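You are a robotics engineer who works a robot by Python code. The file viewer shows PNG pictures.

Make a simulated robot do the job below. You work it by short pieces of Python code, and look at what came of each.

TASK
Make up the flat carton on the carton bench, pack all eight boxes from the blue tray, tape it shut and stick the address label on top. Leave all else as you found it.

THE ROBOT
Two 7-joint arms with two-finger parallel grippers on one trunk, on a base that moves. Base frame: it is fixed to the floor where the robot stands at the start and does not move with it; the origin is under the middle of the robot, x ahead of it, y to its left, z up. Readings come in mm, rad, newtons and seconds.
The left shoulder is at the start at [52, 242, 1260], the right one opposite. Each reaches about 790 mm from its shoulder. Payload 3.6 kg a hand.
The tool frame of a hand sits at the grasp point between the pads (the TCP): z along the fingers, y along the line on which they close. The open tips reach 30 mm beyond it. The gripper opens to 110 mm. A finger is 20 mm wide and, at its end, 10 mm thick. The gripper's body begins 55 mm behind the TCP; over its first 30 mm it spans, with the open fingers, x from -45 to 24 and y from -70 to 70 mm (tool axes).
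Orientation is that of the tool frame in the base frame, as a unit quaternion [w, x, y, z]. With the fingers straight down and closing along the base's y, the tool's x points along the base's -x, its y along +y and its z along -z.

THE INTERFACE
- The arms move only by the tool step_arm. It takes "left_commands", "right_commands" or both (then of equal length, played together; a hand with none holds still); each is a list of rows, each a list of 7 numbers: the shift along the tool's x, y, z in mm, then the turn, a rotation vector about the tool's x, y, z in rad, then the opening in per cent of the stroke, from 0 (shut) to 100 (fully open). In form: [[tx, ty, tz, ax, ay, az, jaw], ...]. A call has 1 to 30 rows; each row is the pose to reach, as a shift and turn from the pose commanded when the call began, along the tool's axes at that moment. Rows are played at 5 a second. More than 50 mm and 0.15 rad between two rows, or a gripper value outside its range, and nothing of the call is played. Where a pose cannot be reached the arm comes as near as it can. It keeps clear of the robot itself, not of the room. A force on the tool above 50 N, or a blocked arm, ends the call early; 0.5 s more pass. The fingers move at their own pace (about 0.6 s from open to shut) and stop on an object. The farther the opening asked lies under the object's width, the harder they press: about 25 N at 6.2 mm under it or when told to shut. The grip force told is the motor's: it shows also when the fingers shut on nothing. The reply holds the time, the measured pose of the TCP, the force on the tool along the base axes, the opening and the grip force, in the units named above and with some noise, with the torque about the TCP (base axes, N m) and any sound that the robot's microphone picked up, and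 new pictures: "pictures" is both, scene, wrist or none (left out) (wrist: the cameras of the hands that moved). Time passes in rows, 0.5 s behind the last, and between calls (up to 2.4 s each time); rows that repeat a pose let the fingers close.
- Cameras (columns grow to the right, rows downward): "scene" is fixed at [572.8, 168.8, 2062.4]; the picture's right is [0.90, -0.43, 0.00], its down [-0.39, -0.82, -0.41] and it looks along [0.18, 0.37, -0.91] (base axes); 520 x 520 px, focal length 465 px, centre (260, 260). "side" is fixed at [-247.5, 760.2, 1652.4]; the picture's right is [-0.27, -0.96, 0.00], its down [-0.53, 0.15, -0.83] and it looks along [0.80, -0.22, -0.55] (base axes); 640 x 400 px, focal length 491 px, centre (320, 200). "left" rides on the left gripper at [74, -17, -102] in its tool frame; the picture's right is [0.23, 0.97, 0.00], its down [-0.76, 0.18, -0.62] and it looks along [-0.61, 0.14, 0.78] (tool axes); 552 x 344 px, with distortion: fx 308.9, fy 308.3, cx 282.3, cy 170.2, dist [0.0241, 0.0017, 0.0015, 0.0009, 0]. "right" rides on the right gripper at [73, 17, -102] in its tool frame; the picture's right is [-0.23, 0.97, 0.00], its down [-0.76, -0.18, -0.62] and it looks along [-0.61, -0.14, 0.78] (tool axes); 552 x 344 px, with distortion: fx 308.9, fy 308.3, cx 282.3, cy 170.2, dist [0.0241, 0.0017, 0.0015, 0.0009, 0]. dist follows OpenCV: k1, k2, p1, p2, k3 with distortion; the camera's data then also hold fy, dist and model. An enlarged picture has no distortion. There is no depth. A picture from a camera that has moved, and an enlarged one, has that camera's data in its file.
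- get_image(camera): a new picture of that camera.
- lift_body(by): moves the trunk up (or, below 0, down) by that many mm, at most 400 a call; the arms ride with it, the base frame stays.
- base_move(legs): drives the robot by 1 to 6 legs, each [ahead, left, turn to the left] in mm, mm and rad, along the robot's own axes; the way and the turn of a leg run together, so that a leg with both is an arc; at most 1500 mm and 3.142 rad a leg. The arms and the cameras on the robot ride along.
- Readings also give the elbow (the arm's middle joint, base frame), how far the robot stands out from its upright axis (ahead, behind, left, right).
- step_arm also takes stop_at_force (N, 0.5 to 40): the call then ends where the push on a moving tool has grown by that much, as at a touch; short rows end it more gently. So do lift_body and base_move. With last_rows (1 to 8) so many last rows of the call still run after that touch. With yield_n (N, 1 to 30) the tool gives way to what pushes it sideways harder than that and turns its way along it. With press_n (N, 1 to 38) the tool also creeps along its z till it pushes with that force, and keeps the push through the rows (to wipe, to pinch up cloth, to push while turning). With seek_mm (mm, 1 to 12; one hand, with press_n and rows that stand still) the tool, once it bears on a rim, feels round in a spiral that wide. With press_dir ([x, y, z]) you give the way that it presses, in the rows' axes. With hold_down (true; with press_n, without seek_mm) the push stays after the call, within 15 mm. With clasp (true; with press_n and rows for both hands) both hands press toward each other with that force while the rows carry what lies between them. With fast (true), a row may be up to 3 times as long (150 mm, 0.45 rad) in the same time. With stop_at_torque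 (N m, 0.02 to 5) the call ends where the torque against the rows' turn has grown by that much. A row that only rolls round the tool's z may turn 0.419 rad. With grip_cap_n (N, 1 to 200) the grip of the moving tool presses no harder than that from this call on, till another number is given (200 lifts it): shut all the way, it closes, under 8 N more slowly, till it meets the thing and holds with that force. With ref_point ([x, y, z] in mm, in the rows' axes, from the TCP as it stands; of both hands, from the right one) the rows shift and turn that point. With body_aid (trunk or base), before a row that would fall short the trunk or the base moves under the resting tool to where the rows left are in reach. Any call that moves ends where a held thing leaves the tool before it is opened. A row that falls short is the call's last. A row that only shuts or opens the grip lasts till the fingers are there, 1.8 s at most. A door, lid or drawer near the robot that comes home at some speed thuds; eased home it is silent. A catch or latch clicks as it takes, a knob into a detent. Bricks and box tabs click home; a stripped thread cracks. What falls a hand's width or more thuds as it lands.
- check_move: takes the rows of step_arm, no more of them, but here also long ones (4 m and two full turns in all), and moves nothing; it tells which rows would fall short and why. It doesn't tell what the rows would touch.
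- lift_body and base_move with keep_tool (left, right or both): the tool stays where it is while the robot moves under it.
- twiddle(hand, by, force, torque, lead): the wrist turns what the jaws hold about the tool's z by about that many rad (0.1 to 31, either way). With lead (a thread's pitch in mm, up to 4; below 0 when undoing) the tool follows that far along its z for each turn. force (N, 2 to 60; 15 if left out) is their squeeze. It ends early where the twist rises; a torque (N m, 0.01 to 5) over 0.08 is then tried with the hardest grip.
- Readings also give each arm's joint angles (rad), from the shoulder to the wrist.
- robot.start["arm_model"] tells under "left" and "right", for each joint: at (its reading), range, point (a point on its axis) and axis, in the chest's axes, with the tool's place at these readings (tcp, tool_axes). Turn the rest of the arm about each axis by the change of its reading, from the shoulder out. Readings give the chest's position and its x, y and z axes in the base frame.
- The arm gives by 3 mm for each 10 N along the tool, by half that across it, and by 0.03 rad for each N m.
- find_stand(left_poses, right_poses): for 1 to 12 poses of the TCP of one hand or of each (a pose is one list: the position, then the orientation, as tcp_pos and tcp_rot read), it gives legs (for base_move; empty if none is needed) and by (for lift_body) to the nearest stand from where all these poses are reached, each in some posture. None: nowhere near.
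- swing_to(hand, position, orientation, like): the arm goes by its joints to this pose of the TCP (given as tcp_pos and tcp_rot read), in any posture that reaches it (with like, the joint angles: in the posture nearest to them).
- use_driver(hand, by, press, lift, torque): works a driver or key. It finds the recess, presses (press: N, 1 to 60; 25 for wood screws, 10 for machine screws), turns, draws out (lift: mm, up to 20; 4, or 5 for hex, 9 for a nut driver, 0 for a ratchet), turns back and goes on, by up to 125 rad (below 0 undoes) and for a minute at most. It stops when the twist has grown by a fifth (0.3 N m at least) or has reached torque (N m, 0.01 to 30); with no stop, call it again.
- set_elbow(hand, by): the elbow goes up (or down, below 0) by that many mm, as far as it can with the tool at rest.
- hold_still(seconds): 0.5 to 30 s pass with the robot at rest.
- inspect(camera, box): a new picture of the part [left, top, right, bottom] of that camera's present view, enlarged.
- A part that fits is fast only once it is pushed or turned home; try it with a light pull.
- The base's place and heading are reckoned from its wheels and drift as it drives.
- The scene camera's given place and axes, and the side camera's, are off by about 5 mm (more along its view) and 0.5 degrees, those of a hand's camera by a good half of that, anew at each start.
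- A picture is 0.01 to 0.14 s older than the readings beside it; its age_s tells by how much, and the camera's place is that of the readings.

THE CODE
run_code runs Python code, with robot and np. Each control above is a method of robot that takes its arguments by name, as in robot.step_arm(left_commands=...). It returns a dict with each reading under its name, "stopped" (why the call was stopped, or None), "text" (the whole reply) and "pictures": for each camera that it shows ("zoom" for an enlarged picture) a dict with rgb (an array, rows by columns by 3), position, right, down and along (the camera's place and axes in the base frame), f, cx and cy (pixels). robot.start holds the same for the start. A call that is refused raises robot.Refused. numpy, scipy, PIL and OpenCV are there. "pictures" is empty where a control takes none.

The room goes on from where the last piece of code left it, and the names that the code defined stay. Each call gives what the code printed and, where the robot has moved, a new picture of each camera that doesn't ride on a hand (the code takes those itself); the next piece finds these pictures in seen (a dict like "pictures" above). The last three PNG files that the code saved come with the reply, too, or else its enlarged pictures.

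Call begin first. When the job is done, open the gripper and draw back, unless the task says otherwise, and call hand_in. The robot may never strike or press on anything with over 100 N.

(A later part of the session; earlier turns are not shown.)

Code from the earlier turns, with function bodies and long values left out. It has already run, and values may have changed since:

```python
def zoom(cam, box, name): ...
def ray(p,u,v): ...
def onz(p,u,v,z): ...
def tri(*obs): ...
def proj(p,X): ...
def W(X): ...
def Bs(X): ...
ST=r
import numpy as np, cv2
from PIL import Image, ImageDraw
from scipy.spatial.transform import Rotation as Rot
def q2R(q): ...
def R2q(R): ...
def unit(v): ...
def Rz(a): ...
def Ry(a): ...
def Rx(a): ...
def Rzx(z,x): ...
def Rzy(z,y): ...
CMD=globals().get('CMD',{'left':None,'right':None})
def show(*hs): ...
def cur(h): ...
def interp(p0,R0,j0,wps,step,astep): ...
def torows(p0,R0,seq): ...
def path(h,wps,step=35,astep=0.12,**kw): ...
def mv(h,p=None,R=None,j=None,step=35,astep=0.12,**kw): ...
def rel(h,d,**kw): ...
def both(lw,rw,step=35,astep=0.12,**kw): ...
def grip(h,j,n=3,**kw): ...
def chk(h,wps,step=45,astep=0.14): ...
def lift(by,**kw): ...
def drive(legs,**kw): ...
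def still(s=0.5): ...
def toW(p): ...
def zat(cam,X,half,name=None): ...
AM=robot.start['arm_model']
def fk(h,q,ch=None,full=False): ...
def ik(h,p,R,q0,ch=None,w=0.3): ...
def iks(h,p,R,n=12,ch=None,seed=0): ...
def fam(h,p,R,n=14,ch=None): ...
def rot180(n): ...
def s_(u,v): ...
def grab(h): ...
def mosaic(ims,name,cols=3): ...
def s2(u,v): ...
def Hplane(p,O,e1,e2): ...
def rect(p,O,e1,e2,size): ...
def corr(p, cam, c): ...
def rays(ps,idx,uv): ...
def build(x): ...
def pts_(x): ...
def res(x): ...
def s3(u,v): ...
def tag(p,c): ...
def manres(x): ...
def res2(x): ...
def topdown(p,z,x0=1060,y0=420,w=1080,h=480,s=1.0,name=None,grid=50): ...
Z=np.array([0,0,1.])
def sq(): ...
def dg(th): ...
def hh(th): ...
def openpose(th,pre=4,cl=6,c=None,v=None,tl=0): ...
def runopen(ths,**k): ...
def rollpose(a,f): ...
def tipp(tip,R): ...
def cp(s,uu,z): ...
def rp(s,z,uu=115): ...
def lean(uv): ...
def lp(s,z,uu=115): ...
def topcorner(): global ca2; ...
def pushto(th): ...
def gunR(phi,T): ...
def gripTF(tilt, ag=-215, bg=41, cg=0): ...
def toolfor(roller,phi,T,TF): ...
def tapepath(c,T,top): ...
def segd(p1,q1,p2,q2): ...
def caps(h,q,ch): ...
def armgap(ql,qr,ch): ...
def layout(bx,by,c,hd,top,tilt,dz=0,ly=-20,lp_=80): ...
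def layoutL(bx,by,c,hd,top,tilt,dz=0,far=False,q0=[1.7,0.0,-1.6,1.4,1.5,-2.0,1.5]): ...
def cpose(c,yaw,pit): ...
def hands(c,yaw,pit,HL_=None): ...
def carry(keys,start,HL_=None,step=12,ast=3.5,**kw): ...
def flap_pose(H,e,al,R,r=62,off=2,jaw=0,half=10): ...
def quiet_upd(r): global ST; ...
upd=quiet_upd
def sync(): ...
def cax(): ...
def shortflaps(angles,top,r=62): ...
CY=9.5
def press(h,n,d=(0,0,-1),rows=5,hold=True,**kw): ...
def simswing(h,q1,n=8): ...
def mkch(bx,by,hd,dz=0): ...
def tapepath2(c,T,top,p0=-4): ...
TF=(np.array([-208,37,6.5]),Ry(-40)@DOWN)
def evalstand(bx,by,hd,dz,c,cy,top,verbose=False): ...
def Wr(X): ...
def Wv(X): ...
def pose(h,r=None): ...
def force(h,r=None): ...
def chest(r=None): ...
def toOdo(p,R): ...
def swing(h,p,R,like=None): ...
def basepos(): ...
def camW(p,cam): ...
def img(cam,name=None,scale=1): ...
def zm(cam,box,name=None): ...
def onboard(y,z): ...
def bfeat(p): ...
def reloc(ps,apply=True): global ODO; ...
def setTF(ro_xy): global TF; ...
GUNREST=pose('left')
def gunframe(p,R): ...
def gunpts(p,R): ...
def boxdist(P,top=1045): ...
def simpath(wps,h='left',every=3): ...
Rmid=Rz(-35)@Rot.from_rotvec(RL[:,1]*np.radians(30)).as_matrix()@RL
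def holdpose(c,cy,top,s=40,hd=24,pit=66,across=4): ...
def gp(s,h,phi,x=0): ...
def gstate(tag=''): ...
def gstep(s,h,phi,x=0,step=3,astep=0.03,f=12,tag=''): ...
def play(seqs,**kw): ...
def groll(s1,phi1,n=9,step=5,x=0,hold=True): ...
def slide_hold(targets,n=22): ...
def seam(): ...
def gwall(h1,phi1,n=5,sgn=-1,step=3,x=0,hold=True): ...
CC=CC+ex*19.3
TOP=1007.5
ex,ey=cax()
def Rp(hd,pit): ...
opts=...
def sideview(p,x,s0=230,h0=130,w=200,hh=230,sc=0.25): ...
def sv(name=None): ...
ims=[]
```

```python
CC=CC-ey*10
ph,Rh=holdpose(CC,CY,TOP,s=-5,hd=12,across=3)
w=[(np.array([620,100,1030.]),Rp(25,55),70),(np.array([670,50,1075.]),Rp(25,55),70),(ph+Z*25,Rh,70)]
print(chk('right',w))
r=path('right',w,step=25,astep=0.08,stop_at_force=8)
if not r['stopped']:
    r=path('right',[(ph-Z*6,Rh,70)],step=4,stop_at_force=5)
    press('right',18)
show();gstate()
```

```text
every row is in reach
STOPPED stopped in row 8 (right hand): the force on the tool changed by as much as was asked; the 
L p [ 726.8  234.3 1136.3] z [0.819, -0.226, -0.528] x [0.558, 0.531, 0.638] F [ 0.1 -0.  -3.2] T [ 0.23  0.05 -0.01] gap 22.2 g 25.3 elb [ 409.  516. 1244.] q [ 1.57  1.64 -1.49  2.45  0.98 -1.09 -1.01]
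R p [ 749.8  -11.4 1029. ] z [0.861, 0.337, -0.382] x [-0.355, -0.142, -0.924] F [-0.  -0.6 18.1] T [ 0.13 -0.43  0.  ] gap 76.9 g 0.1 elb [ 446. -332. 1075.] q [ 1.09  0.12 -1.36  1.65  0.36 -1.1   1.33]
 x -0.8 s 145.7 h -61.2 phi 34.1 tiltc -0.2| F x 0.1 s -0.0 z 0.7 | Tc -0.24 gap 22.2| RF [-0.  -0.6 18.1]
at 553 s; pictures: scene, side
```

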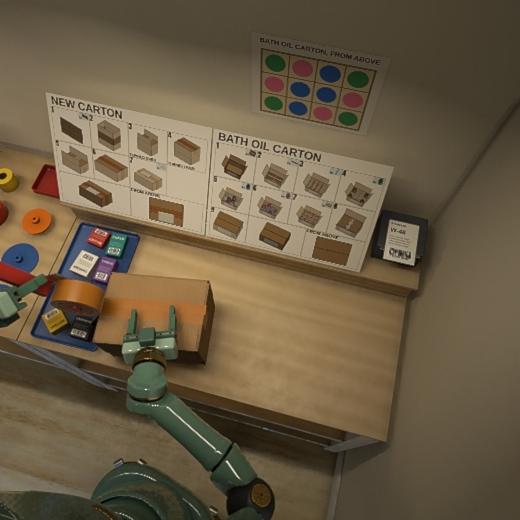

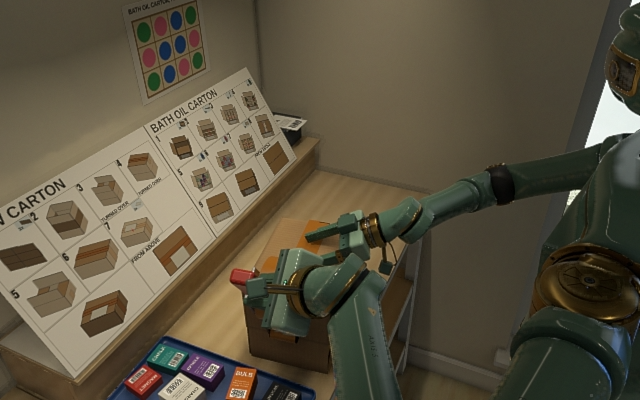

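```python
def snd(r):
    t=r['text']; L=[l for l in t.split('\n') if any(w in l.lower() for w in ('sound','hear','micro'))]
    return L
def ft(t=1.0):
    r=upd(robot.hold_still(seconds=t));return force('left'),Wv(ST['left_torque']),r
F0,T0,_=ft(2)
print(F0,T0)
def contact():
    F,T,r=ft(1.0);F=F-F0;T=T-T0
    p,R=pose('left');o,G=gunframe(p,R)
    Tr=T*1000+np.cross(p-o,F)   # about roller
    f=F@Rz(CY);t=Tr@Rz(CY)
    # line of action in (s,h): s*fz-h*fs = tx
    print('   F x %.1f s %.1f z %.1f | about roller Tx %.0f -> h of line at blade s: %.1f ; Tz %.0f'%(*f,t[0],((-16*f[2])-t[0])/f[1] if abs(f[1])>0.8 else np.nan,t[2]),snd(r))
for s in (141,138,135,132,129):
    r=gstep(s,-61,34,x=2,f=8);print(snd(r));contact()
    if r['stopped']: break
```

```text
[-0.18 -0.41 -4.3 ] [0.27 0.07 0.  ]
141,-61,34 x -0.5 s 143.4 h -58.1 phi 34.1 tiltc -0.3| F x 0.9 s 0.4 z -0.1 | Tc -0.26 gap 22.2| RF [-0.4  0.7 18. ]
[]
   F x 0.5 s 0.5 z 0.5 | about roller Tx -69 -> h of line at blade s: nan ; Tz -9 []
138,-61,34 x -0.2 s 140.1 h -59.5 phi 33.9 tiltc -0.2| F x 0.1 s 2.6 z 3.6 | Tc -0.33 gap 22.2| RF [ 0.9 -0.  17.1]
[]
   F x -1.1 s 3.2 z 3.2 | about roller Tx -256 -> h of line at blade s: 64.3 ; Tz -33 []
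135,-61,34 x -0.5 s 140.4 h -59.3 phi 33.5 tiltc -0.1| F x -1.4 s 6.1 z 5.0 | Tc -0.60 gap 22.2| RF [-0.5 -0.5 18. ]
[]
   F x -1.1 s 6.8 z 5.0 | about roller Tx -594 -> h of line at blade s: 75.3 ; Tz -150 []
  !! left off by 7.4 mm 0.016 rad
132,-61,34 x -1.5 s 140.0 h -58.6 phi 33.1 tiltc -0.2| F x 0.6 s 7.7 z 6.7 | Tc -0.64 gap 22.1| RF [ 0.3 -0.3 16.8]
[]
   F x -0.5 s 9.0 z 7.4 | about roller Tx -608 -> h of line at blade s: 54.2 ; Tz -206 []
129,-61,34 x -0.9 s 135.8 h -60.4 phi 33.4 tiltc -0.2| F x -0.7 s 8.1 z 6.3 | Tc -0.70 gap 22.1| RF [ 1.3 -0.5 17.6]
[]
   F x 0.8 s 8.5 z 6.5 | about roller Tx -647 -> h of line at blade s: 63.9 ; Tz -329 []
at 564 s; pictures: scene, side
```

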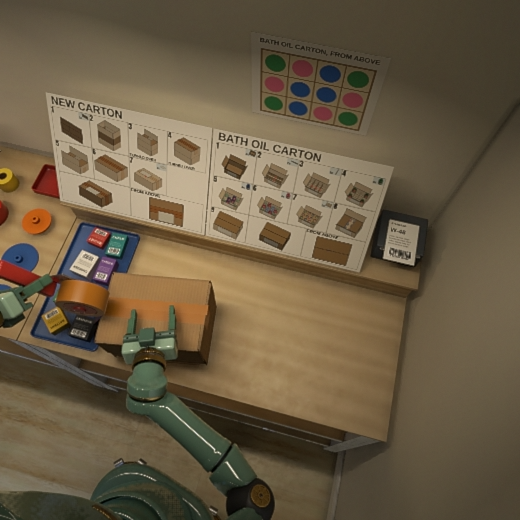

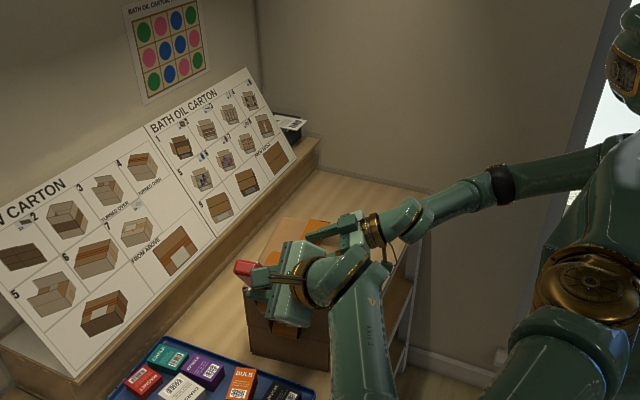

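```python
gstep(142,-52,34,x=2,f=20);contact()
for s in (137,134,131,128):
    r=gstep(s,-51,33,x=2,f=8);print(snd(r));contact()
    if r['stopped'] or (force('left')@ey)>5: break
```

```text
142,-52,34 x 0.7 s 142.5 h -51.5 phi 34.2 tiltc -0.3| F x -0.0 s -0.4 z -0.1 | Tc -0.27 gap 22.1| RF [-0.3 -0.9 17.9]
   F x -0.5 s 0.1 z 0.0 | about roller Tx 6 -> h of line at blade s: nan ; Tz 35 []
137,-51,33 x 0.3 s 137.3 h -49.4 phi 33.3 tiltc -0.3| F x -0.3 s -0.2 z 0.8 | Tc -0.30 gap 22.1| RF [-0.1 -0.8 17.8]
[]
   F x 0.5 s 0.5 z 0.1 | about roller Tx -96 -> h of line at blade s: nan ; Tz -28 []
134,-51,33 x -0.0 s 134.4 h -50.4 phi 33.3 tiltc -0.3| F x -0.1 s 1.3 z 0.6 | Tc -0.27 gap 22.1| RF [-0.5  0.1 18. ]
[]
   F x 0.1 s -0.3 z -0.2 | about roller Tx 42 -> h of line at blade s: nan ; Tz -14 []
131,-51,33 x -0.5 s 132.2 h -49.8 phi 33.0 tiltc -0.2| F x -0.1 s 2.1 z 0.3 | Tc -0.47 gap 22.1| RF [-0.5 -0.6 18.1]
[]
   F x -0.6 s 1.0 z -0.2 | about roller Tx -21 -> h of line at blade s: 23.5 ; Tz -24 []
  >> heard: snap
128,-51,33 x 0.4 s 132.5 h -50.1 phi 32.4 tiltc -0.4| F x -0.7 s 2.9 z 0.7 | Tc -0.70 gap 22.1| RF [-0.3 -0.3 18.2]
['heard: snap']
   F x -0.3 s 2.3 z 1.1 | about roller Tx 106 -> h of line at blade s: -54.6 ; Tz -31 []
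at 573 s; pictures: scene, side
```

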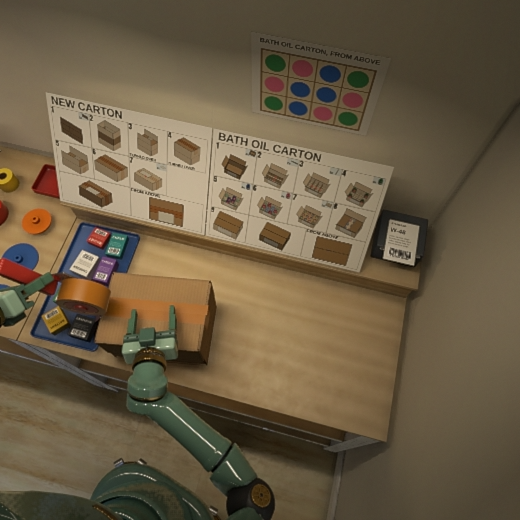

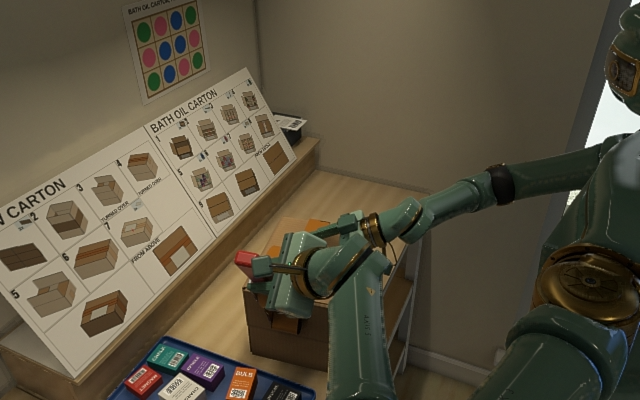

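```python
gstep(145,-50,34,x=2,f=6);gstep(170,-45,34,x=2,f=5,step=6)
CMD['right']=None
p,R=cur('right')
w=[(p+Z*30,R,70),(np.array([670,50,1075.]),Rp(25,55),70),(np.array([620,100,1030.]),Rp(25,55),100),(np.array([605,125,985.]),Rp(0,62),100)]
print(chk('right',w))
r=path('right',w,step=25,astep=0.08,stop_at_force=25)
show('right')
a=img('right');z=zm('right',[200,0,430,230]);Image.fromarray(np.clip((z['rgb'][::-1,::-1]/255.)**0.6*255,0,255).astype(np.uint8)).resize((900,900)).save('a.png')
```

```text
145,-50,34 x 2.2 s 146.7 h -49.2 phi 34.0 tiltc -0.5| F x -1.0 s 0.3 z -0.3 | Tc -0.28 gap 22.1| RF [ 0.7 -0.5 17.8]
170,-45,34 x 1.6 s 171.5 h -44.1 phi 34.0 tiltc -0.5| F x -0.1 s 0.9 z 0.3 | Tc -0.25 gap 22.1| RF [-0.5  0.5 17.1]
every row is in reach
R p [606.7 124.1 979.1] z [0.873, -0.004, -0.488] x [-0.488, -0.008, -0.873] F [ 0.6  0.4 -0.3] T [ 0.01 -0.02  0.01] gap 110.0 g 0.0 elb [ 435. -164. 1063.] q [ 0.99 -0.39 -1.7   1.5   0.57 -2.08  2.22]
at 588 s; pictures: scene, side, a.png
```

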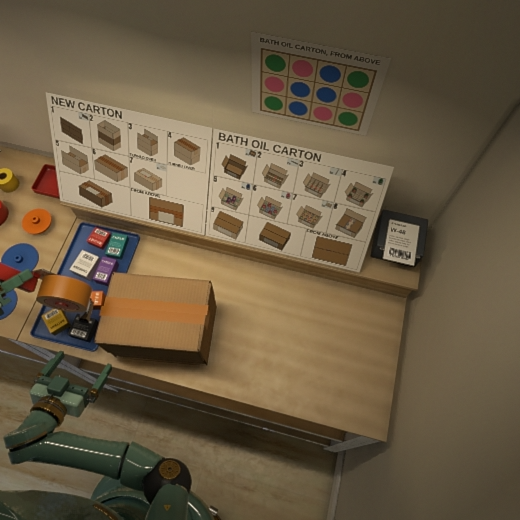

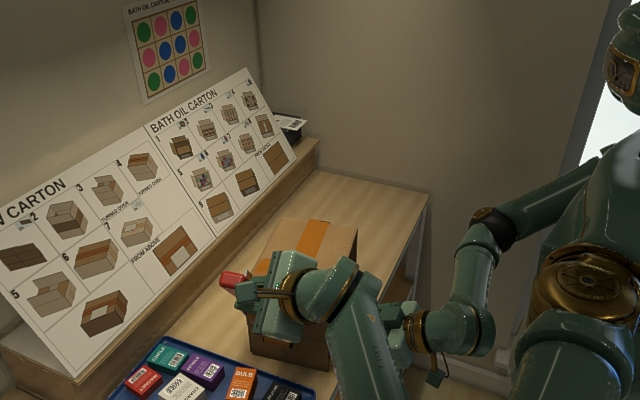

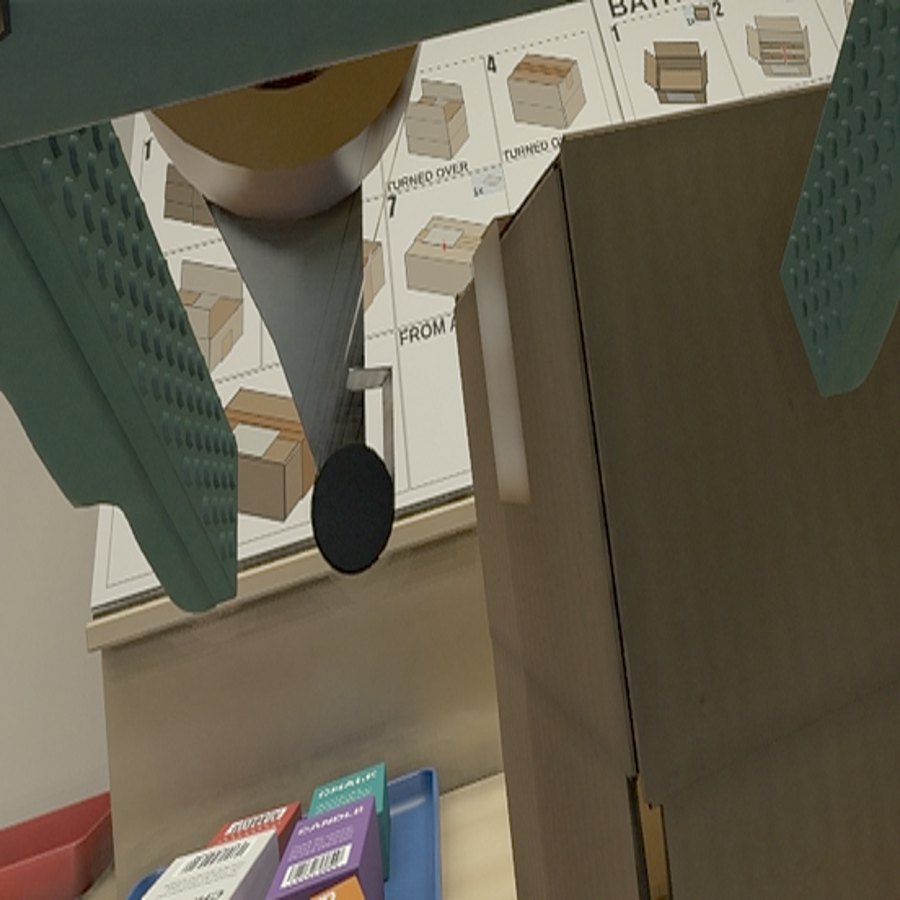

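```python
print(AM['left']['range'],AM['right']['range'])
wR=[(np.array([620,100,1030.]),Rp(25,55),70),(np.array([630,0,1080.]),Rp(25,55),70),(np.array([630,-200,1080.]),Rp(10,55),70),(np.array([600,-380,1050.]),Rp(0,50),70)]
print(chk('right',wR))
q=np.array(ST['right_joint angles'])
for p,R,j in interp(*cur('right'),70,wR,60,0.3):
    q,e=ik('right',p,R,q);pts=fk('right',q,None,True)[2];print(round(e),q.round(2),'elb',pts[3].round(0))
hov=toolfor(CC-ey*150+Z*1080,5,ey,TF)
wL=[(*gp(175,10,34,2),0),(*gp(160,70,25,2),0),(*gp(0,75,10,2),0),(*hov,0),(np.array([690,-160,1210.]),Rmid,0),(GUNREST[0]+[-15,10,200],GUNREST[1],0),(GUNREST[0]+[0,0,20],GUNREST[1],0)]
simpath(wL)
```

```text
[[-1.15192, 2.96706], [-0.40143, 2.56563], [-2.56563, 2.56563], [0.03491, 2.51327], [-2.86234, 2.86234], [-2.86234, 2.86234], [-3.00197, 3.00197]] [[-1.15192, 2.96706], [-0.40143, 2.56563], [-2.56563, 2.56563], [0.03491, 2.51327], [-2.86234, 2.86234], [-2.86234, 2.86234], [-3.00197, 3.00197]]
every row is in reach
0 [ 1.14 -0.27 -1.67  1.7   0.66 -1.9   2.03] elb [ 466. -210. 1088.]
0 [ 1.27 -0.14 -1.61  1.82  0.76 -1.64  1.78] elb [ 484. -254. 1118.]
0 [ 1.32  0.01 -1.55  1.97  0.84 -1.66  1.75] elb [ 485. -303. 1132.]
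0 [ 1.37  0.17 -1.5   2.09  0.92 -1.63  1.7 ] elb [ 478. -352. 1149.]
0 [ 1.37  0.31 -1.48  2.19  0.93 -1.65  1.72] elb [ 460. -392. 1150.]
0 [ 1.36  0.45 -1.46  2.26  0.92 -1.64  1.72] elb [ 437. -430. 1153.]
0 [ 1.36  0.6  -1.45  2.32  0.92 -1.6   1.7 ] elb [ 408. -466. 1158.]
0 [ 1.35  0.75 -1.43  2.35  0.91 -1.53  1.67] elb [ 375. -497. 1165.]
0 [ 1.34  0.89 -1.42  2.37  0.9  -1.43  1.61] elb [ 338. -522. 1171.]
0 [ 1.32  1.03 -1.42  2.37  0.9  -1.33  1.53] elb [ 299. -541. 1180.]
0 [ 1.31  1.16 -1.41  2.35  0.9  -1.21  1.44] elb [ 263. -553. 1190.]
0 [ 1.3   1.27 -1.42  2.31  0.92 -1.09  1.35] elb [ 230. -560. 1200.]
0 0 [ 1.61  1.72 -1.34  2.42  1.26 -1.1  -1.21] box 35 zmin 979 ymin 125 xmax 782
3 0 [ 1.77  1.5  -1.17  2.34  1.62 -1.57 -1.14] box 32 zmin 1046 ymin 104 xmax 786
6 0 [ 1.9   1.16 -1.23  2.25  1.75 -1.94 -0.91] box 21 zmin 1066 ymin 46 xmax 795
9 0 [ 1.99  0.85 -1.35  2.1   1.8  -2.12 -0.73] box 22 zmin 1067 ymin -24 xmax 807
12 0 [ 2.03  0.56 -1.44  1.86  1.83 -2.2  -0.69] box 26 zmin 1071 ymin -93 xmax 819
15 0 [ 2.02  0.28 -1.46  1.56  1.78 -2.2  -0.73] box 24 zmin 1069 ymin -172 xmax 831
18 0 [ 2.   -0.03 -1.46  1.14  1.66 -2.12 -0.9 ] box 32 zmin 1068 ymin -252 xmax 843
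21 0 [ 2.02 -0.08 -1.48  1.05  1.88 -2.22 -0.61] box 38 zmin 1052 ymin -266 xmax 833
24 0 [ 2.04 -0.1  -1.51  0.98  2.09 -2.26 -0.35] box 59 zmin 1044 ymin -279 xmax 823
27 0 [ 2.05 -0.09 -1.54  0.95  2.27 -2.26 -0.11] box 92 zmin 1042 ymin -287 xmax 813
30 0 [ 2.05 -0.05 -1.55  0.99  2.41 -2.2   0.11] box 109 zmin 1048 ymin -310 xmax 802
33 0 [ 2.03  0.02 -1.55  1.08  2.48 -2.08  0.32] box 121 zmin 1058 ymin -341 xmax 790
36 0 [ 2.    0.12 -1.54  1.22  2.48 -1.91  0.51] box 122 zmin 1071 ymin -363 xmax 778
39 0 [ 1.87  0.14 -1.56  1.37  2.09 -1.54  0.69] box 99 zmin 1048 ymin -413 xmax 806
42 0 [ 1.76  0.1  -1.64  1.45  1.66 -1.26  1.  ] box 82 zmin 1030 ymin -445 xmax 829
45 0 [ 1.62  0.03 -1.71  1.4   1.28 -1.12  1.27] box 89 zmin 995 ymin -459 xmax 842
48 0 [ 1.47 -0.02 -1.77  1.26  1.12 -0.98  1.23] box 88 zmin 918 ymin -463 xmax 848
51 0 [ 1.33 -0.1  -1.83  1.02  1.   -0.8   1.14] box 88 zmin 840 ymin -467 xmax 855
at 588 s; pictures: scene, side
```

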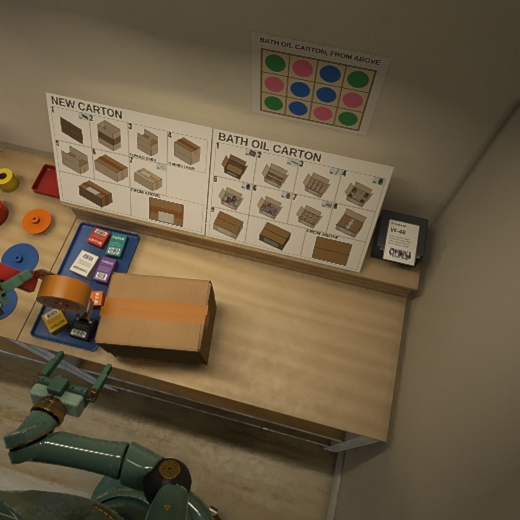

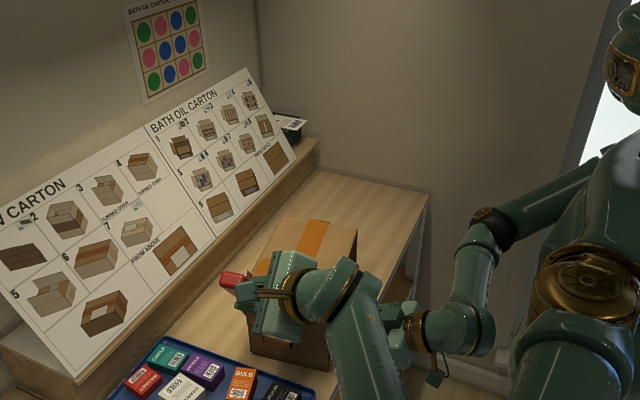

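```python
wR=[(np.array([620,100,1030.]),Rp(25,55),70),(np.array([625,0,1075.]),Rp(25,55),70),(np.array([620,-170,1060.]),Rp(10,55),70)]
r=path('right',wR,step=30,astep=0.1,stop_at_force=10);show('right')
w2=[(np.array([570,-320,950.]),Rp(0,50),70),(np.array([520,-400,860.]),Rp(0,45),70)]
print(chk('right',w2))
q=np.array(ST['right_joint angles'])
for p,R,j in interp(*cur('right'),70,w2,60,0.3):
    q,e=ik('right',p,R,q);pts=fk('right',q,None,True)[2];print(round(e),q.round(2),'elb',pts[3].round(0))
```

```text
R p [ 621.  -170.7 1057. ] z [0.793, 0.14, -0.594] x [-0.584, -0.104, -0.805] F [0.5 0.3 0.2] T [-0.01  0.02 -0.02] gap 76.7 g 0.1 elb [ 392. -476. 1152.] q [ 1.34  0.64 -1.5   2.34  0.88 -1.63  1.78]
every row is in reach
0 [ 1.27  0.78 -1.53  2.38  0.75 -1.54  1.76] elb [ 359. -501. 1145.]
0 [ 1.22  0.9  -1.56  2.39  0.65 -1.43  1.74] elb [ 324. -520. 1144.]
0 [ 1.16  1.01 -1.6   2.37  0.55 -1.32  1.72] elb [ 290. -535. 1146.]
0 [ 1.12  1.11 -1.63  2.33  0.44 -1.19  1.71] elb [ 259. -545. 1150.]
0 [ 1.07  1.18 -1.66  2.28  0.34 -1.05  1.68] elb [ 236. -550. 1154.]
0 [ 1.02  1.24 -1.69  2.21  0.23 -0.91  1.67] elb [ 217. -553. 1158.]
0 [ 0.97  1.28 -1.72  2.12  0.12 -0.77  1.68] elb [ 204. -554. 1159.]
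at 602 s; pictures: scene, side
```

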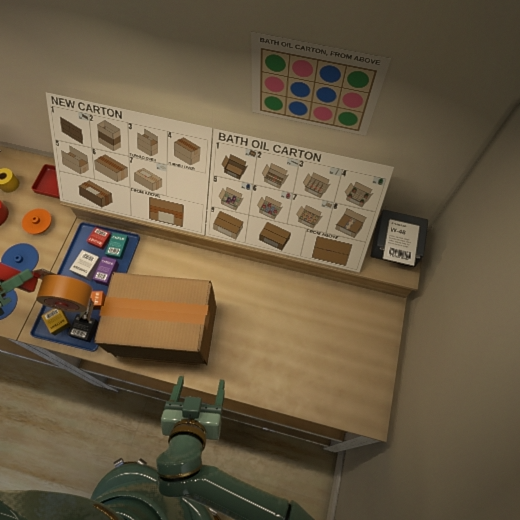

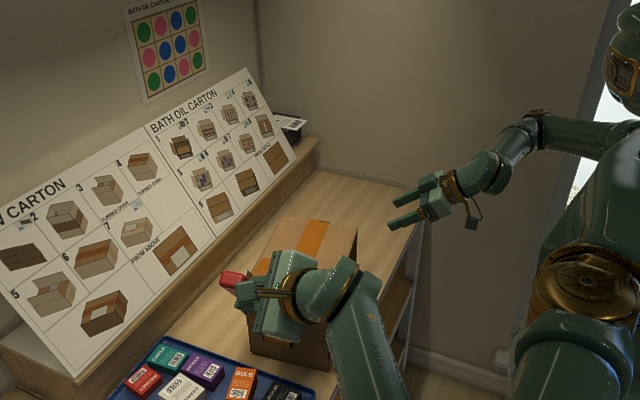

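```python
upd(robot.set_elbow(hand='right',by=-90));CMD['right']=None;show('right')
print(chk('right',w2))
r=path('right',w2[:1],step=30,astep=0.1,stop_at_force=10);show('right')
if Wr(ST['right_elbow'])[1]>-540 if 'right_elbow' in ST else True:
    r=path('right',w2[1:],step=30,astep=0.1,stop_at_force=10);show('right')
```

```text
R p [ 620.9 -171.  1057. ] z [0.791, 0.139, -0.595] x [-0.586, -0.101, -0.804] F [ 0.8 -0.5  0.4] T [-0.04  0.    0.03] gap 76.7 g 0.1 elb [ 367. -446. 1067.] q [ 0.96  0.56 -1.11  2.34  0.88 -1.78  1.52]
every row is in reach
R p [ 569.6 -319.5  949.2] z [0.772, -0.005, -0.635] x [-0.635, -0.006, -0.772] F [ 0.6 -0.7 -0.5] T [ 0.03 -0.01 -0.01] gap 76.7 g 0.1 elb [ 222. -528. 1095.] q [ 0.65  1.06 -1.11  2.33  0.49 -1.24  1.46]
R p [ 521.5 -401.3  858.1] z [0.713, -0.005, -0.701] x [-0.701, -0.0, -0.713] F [-0.2 -0.2  0.5] T [ 0.01  0.02 -0.04] gap 76.7 g 0.1 elb [ 168. -544. 1126.] q [ 0.46  1.25 -1.13  2.12  0.22 -0.76  1.43]
at 617 s; pictures: scene, side
```

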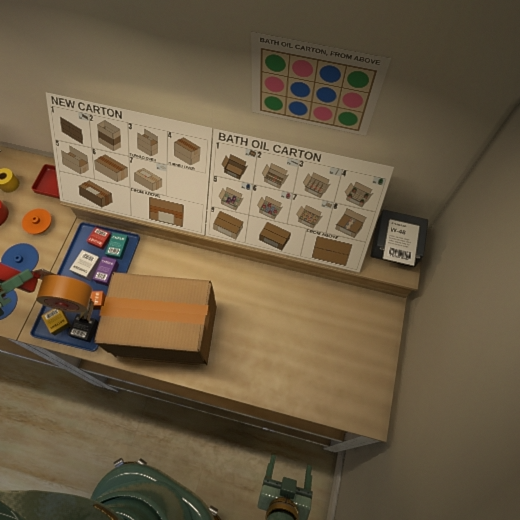

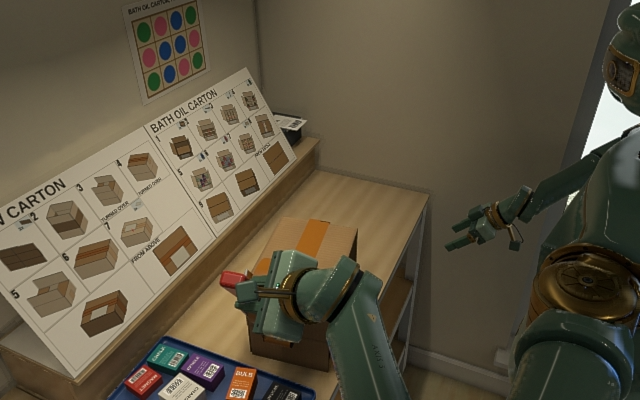

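```python
sync()
print(chk('left',wL[:4]))
r=path('left',wL[:4],step=20,astep=0.06,stop_at_force=6);show('left')
if not r['stopped']:
    print(chk('left',wL[4:6]))
    r=path('left',wL[4:6],step=25,astep=0.08);show('left')
```

```text
every row is in reach
L p [ 796.2 -158.7 1293. ] z [0.765, 0.073, -0.64] x [0.621, 0.18, 0.763] F [-0.4 -0.1 -4.4] T [ 0.09  0.06 -0.02] gap 22.0 g 24.9 elb [ 596.  105. 1339.] q [ 1.99 -0.03 -1.44  1.13  1.65 -2.13 -0.9 ]
every row is in reach
L p [ 699.8 -265.  1059.6] z [0.395, -0.501, -0.77] x [-0.489, 0.595, -0.638] F [ 0.5 -0.1 -5.1] T [ 0.2   0.32 -0.02] gap 22.0 g 25.3 elb [ 617.  119. 1226.] q [ 1.64  0.04 -1.64  1.43  1.34 -1.2   1.26]
at 647 s; pictures: scene, side
```

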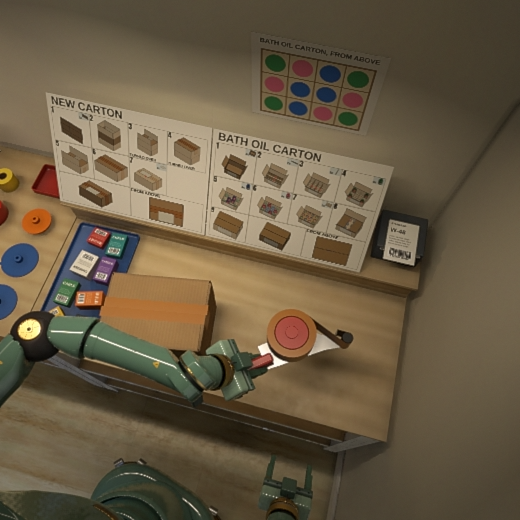

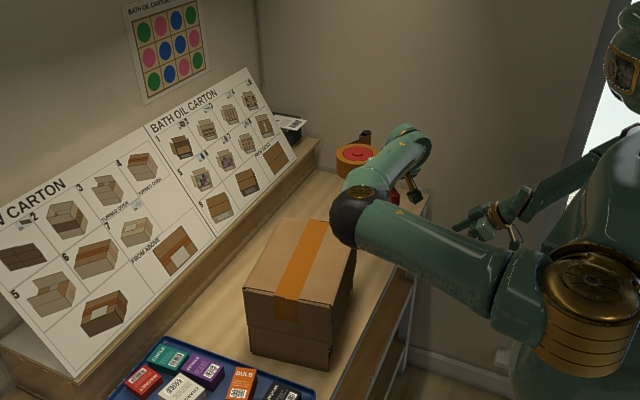

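```python
w=[(GUNREST[0]+[-5,0,100],GUNREST[1],0),(GUNREST[0]+[0,0,15],GUNREST[1],0)]
print(chk('left',w))
r=path('left',w,step=15,stop_at_force=4);show('left')
if not r['stopped']:
    r=path('left',[(GUNREST[0]+[0,0,-6],GUNREST[1],0)],step=2,stop_at_force=4);show('left')
    print(ft(1)[:2])
```

```text
every row is in reach
L p [ 715.8 -274.7  874.7] z [0.395, -0.501, -0.77] x [-0.489, 0.595, -0.638] F [ 0.4 -0.7 -4.4] T [ 0.25  0.32 -0.01] gap 22.0 g 25.4 elb [ 580.   86. 1127.] q [ 1.31 -0.1  -1.79  1.02  1.   -0.81  1.11]
STOPPED stopped in row 10 (left hand): the force on the tool changed by as much as was asked; the 
L p [ 714.6 -274.2  861.4] z [0.407, -0.514, -0.755] x [-0.481, 0.582, -0.656] F [ 0.2  0.3 -2.2] T [-0.19 -0.    0.01] gap 22.0 g 25.5 elb [ 575.   83. 1114.] q [ 1.27 -0.1  -1.79  0.99  0.92 -0.76  1.12]
(array([ 1.31, -0.46, -1.2 ]), array([-0.26,  0.  ,  0.06]))
at 658 s; pictures: scene, side
```

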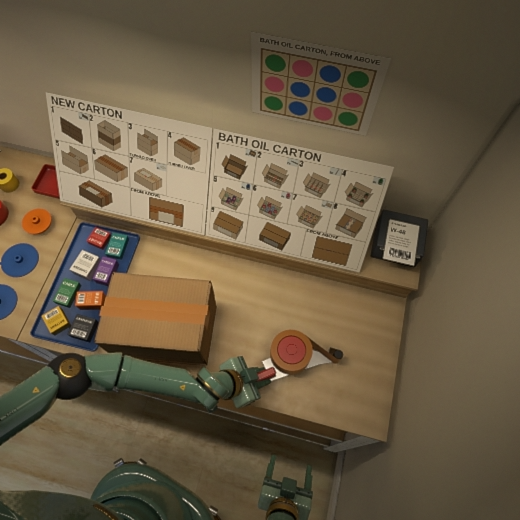

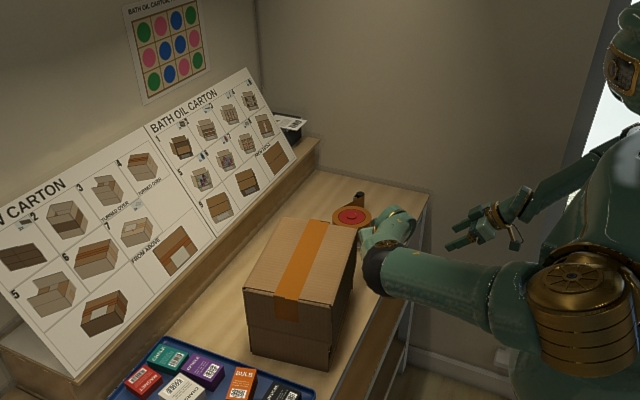

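```python
Rr=GUNREST[1]@Rot.from_rotvec([0,np.radians(-2.0),0]).as_matrix()
print(Rr[:,2])
if Rr[2,2]<GUNREST[1][2,2]: Rr=GUNREST[1]@Rot.from_rotvec([0,np.radians(2.0),0]).as_matrix()
r=path('left',[(GUNREST[0]+[0,0,-2],Rr,0)],step=1.5,astep=0.01,stop_at_force=5);show('left');print(ft(0.7)[:2])
grip('left',55,n=5);show('left')
p,R=cur('left')
r=path('left',[(p-R[:,2]*50,R,55),(p-R[:,2]*60+[-20,0,120],R,55)],step=15,stop_at_force=6);show('left')
zat('scene',np.array([770,-350,850.]),70,'a.png')
```

```text
[ 0.42 -0.52 -0.75]
L p [ 714.9 -272.1  854.1] z [0.416, -0.523, -0.744] x [-0.463, 0.582, -0.668] F [-0.   1.1  2.4] T [-0.6  -0.22 -0.06] gap 22.0 g 24.2 elb [ 572.   87. 1110.] q [ 1.25 -0.1  -1.8   0.98  0.87 -0.74  1.13]
(array([-0.34,  0.24,  3.6 ]), array([-0.6 , -0.25, -0.08]))
L p [ 714.3 -272.1  854. ] z [0.42, -0.52, -0.744] x [-0.465, 0.58, -0.668] F [-0.7 -0.2  0.8] T [ 0.01 -0.02 -0.02] gap 61.2 g 0.1 elb [ 572.   87. 1110.] q [ 1.25 -0.1  -1.79  0.98  0.87 -0.75  1.14]
L p [ 672.7 -244.  1018.1] z [0.41, -0.508, -0.758] x [-0.474, 0.591, -0.653] F [-0.3 -0.4  0. ] T [ 0.01 -0.    0.04] gap 61.2 g 0.0 elb [ 619.  137. 1195.] q [ 1.54  0.1  -1.66  1.59  1.16 -1.24  1.41]
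at 671 s; pictures: scene, side, a.png
```

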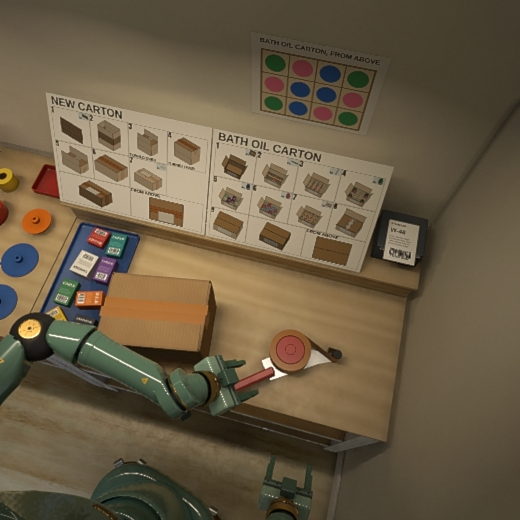

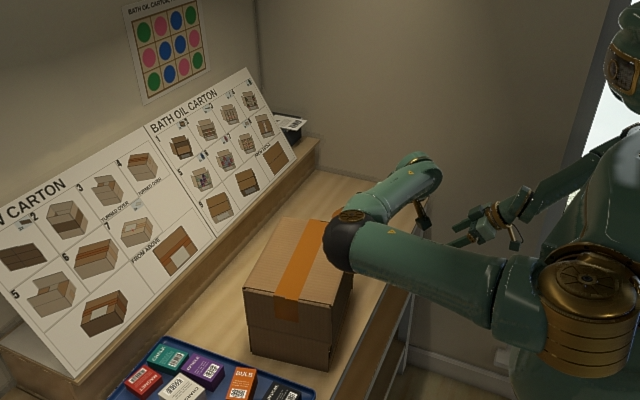

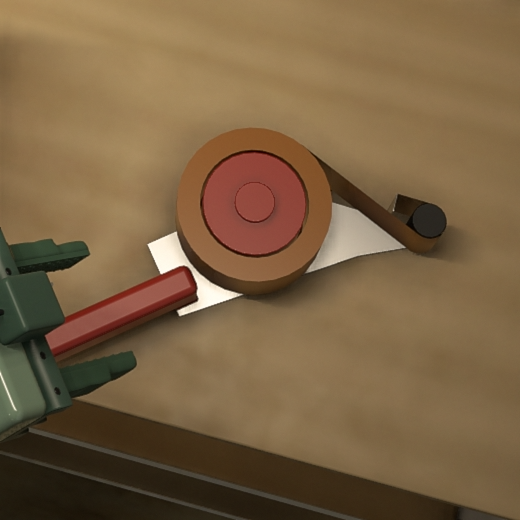

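```python
GUNPUT=(np.array([714.5,-272.1,854.]),Rr)
GUNPIC=zat('scene',np.array([770,-350,850.]),70)
w=[(np.array([650,-150,1100.]),Rp(-40,30),100),(np.array([640,50,1110.]),Rp(-20,15),100),(np.array([700,270,1030.]),Rp(0,0),100)]
print(chk('left',w))
r=path('left',w,step=35,astep=0.1);show('left')
T1=img('left','a.png',2)
```

```text
every row is in reach
L p [ 700.4  268.7 1036.5] z [-0.008, 0.012, -1.0] x [-1.0, -0.003, 0.008] F [ 0.2 -0.4 -0.3] T [ 0.03 -0.    0.01] gap 110.2 g 0.0 elb [ 500.  471. 1253.] q [ 1.84  1.31 -1.82  1.95  2.15 -1.81  1.47]
at 675 s; pictures: scene, side, a.png
```

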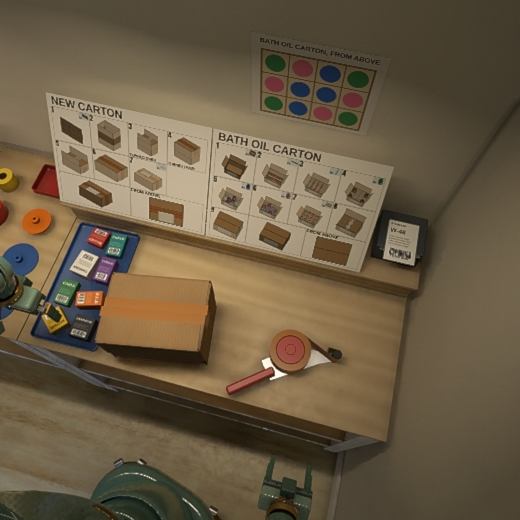

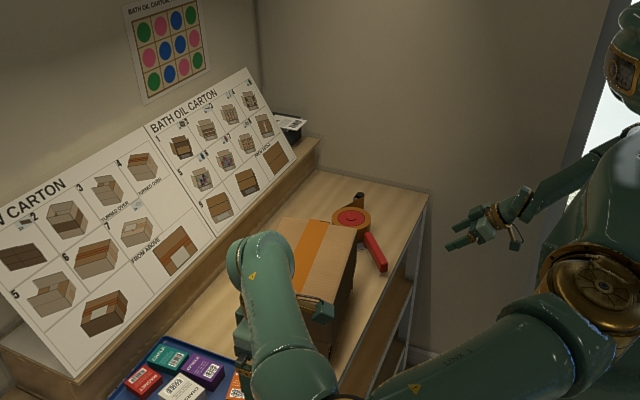

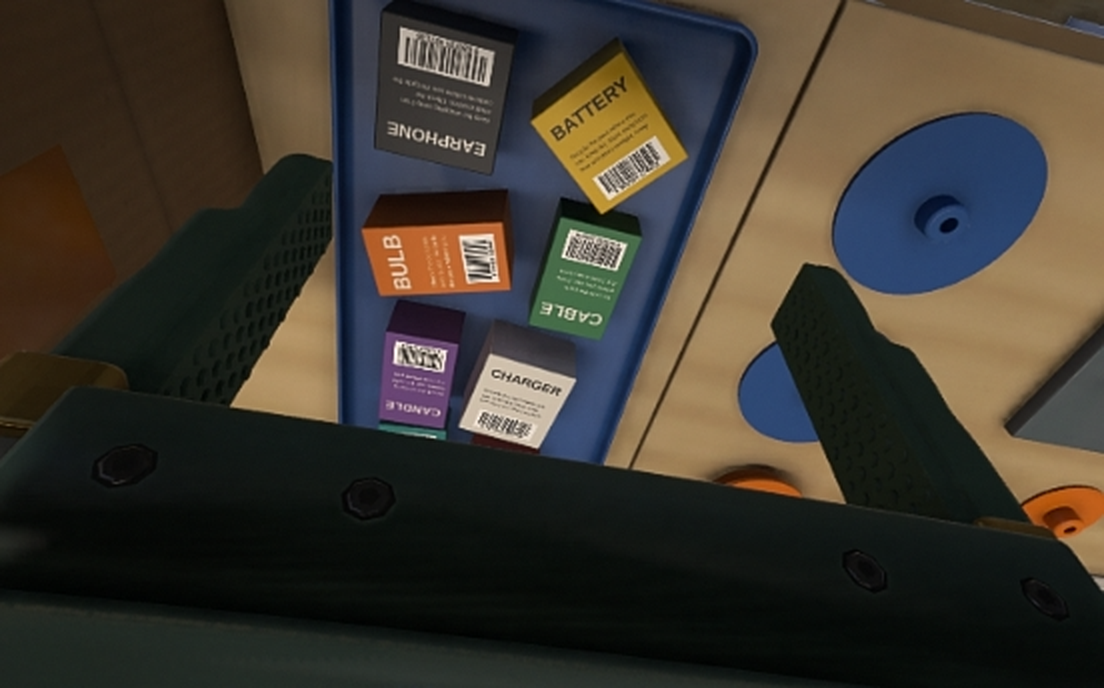

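```python
TV=[]
def tv():
    still(0.5)
    TV.append(zm('left',[150,0,390,240]))
mv('left',np.array([680,270,1030.]),Rp(0,0));tv()
mv('left',np.array([780,270,1030.]),Rp(0,0));tv()
mv('left',np.array([870,270,1030.]),Rp(0,0));tv()
mv('left',np.array([870,340,1030.]),Rp(0,0));tv()
mv('left',np.array([700,340,1030.]),Rp(0,0));tv()
mv('left',np.array([560,300,1000.]),Rp(0,30));tv()
show('left')
TS=[zat('scene',np.array([770,275,860.]),45),zat('scene',np.array([950,275,860.]),45)]
Image.fromarray(np.vstack([np.hstack([cv2.resize(v['rgb'],(480,480)) for v in TV[:3]]),np.hstack([cv2.resize(v['rgb'],(480,480)) for v in TV[3:6]])])).save('a.png')
Image.fromarray(np.hstack([v['rgb'] for v in TS])).save('b.png')
print(TV[0]['rgb'].shape)
```

```text
!! left off by 7.9 mm 0.014 rad
  !! left off by 7.3 mm 0.015 rad
  !! left off by 7.1 mm 0.015 rad
  !! left off by 9.7 mm 0.020 rad
  !! left off by 9.9 mm 0.023 rad
  >> left hand out of reach, approached as far as the arm can: row 4 (row 4: joint 4 at its end (1 is at the shoulder); short by 18.0 mm and 0.07 rad)
  !! left off by 51.1 mm 0.177 rad
L p [ 606.2  310.9 1018.8] z [0.341, 0.019, -0.94] x [-0.94, 0.009, -0.341] F [0.2 1.3 1.5] T [-0.01  0.01  0.02] gap 110.2 g 0.1 elb [ 355.  528. 1224.] q [ 1.79  1.82 -1.85  2.51  1.58 -1.57  1.48]
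(347, 552, 3)
at 684 s; pictures: scene, side, a.png, b.png
```

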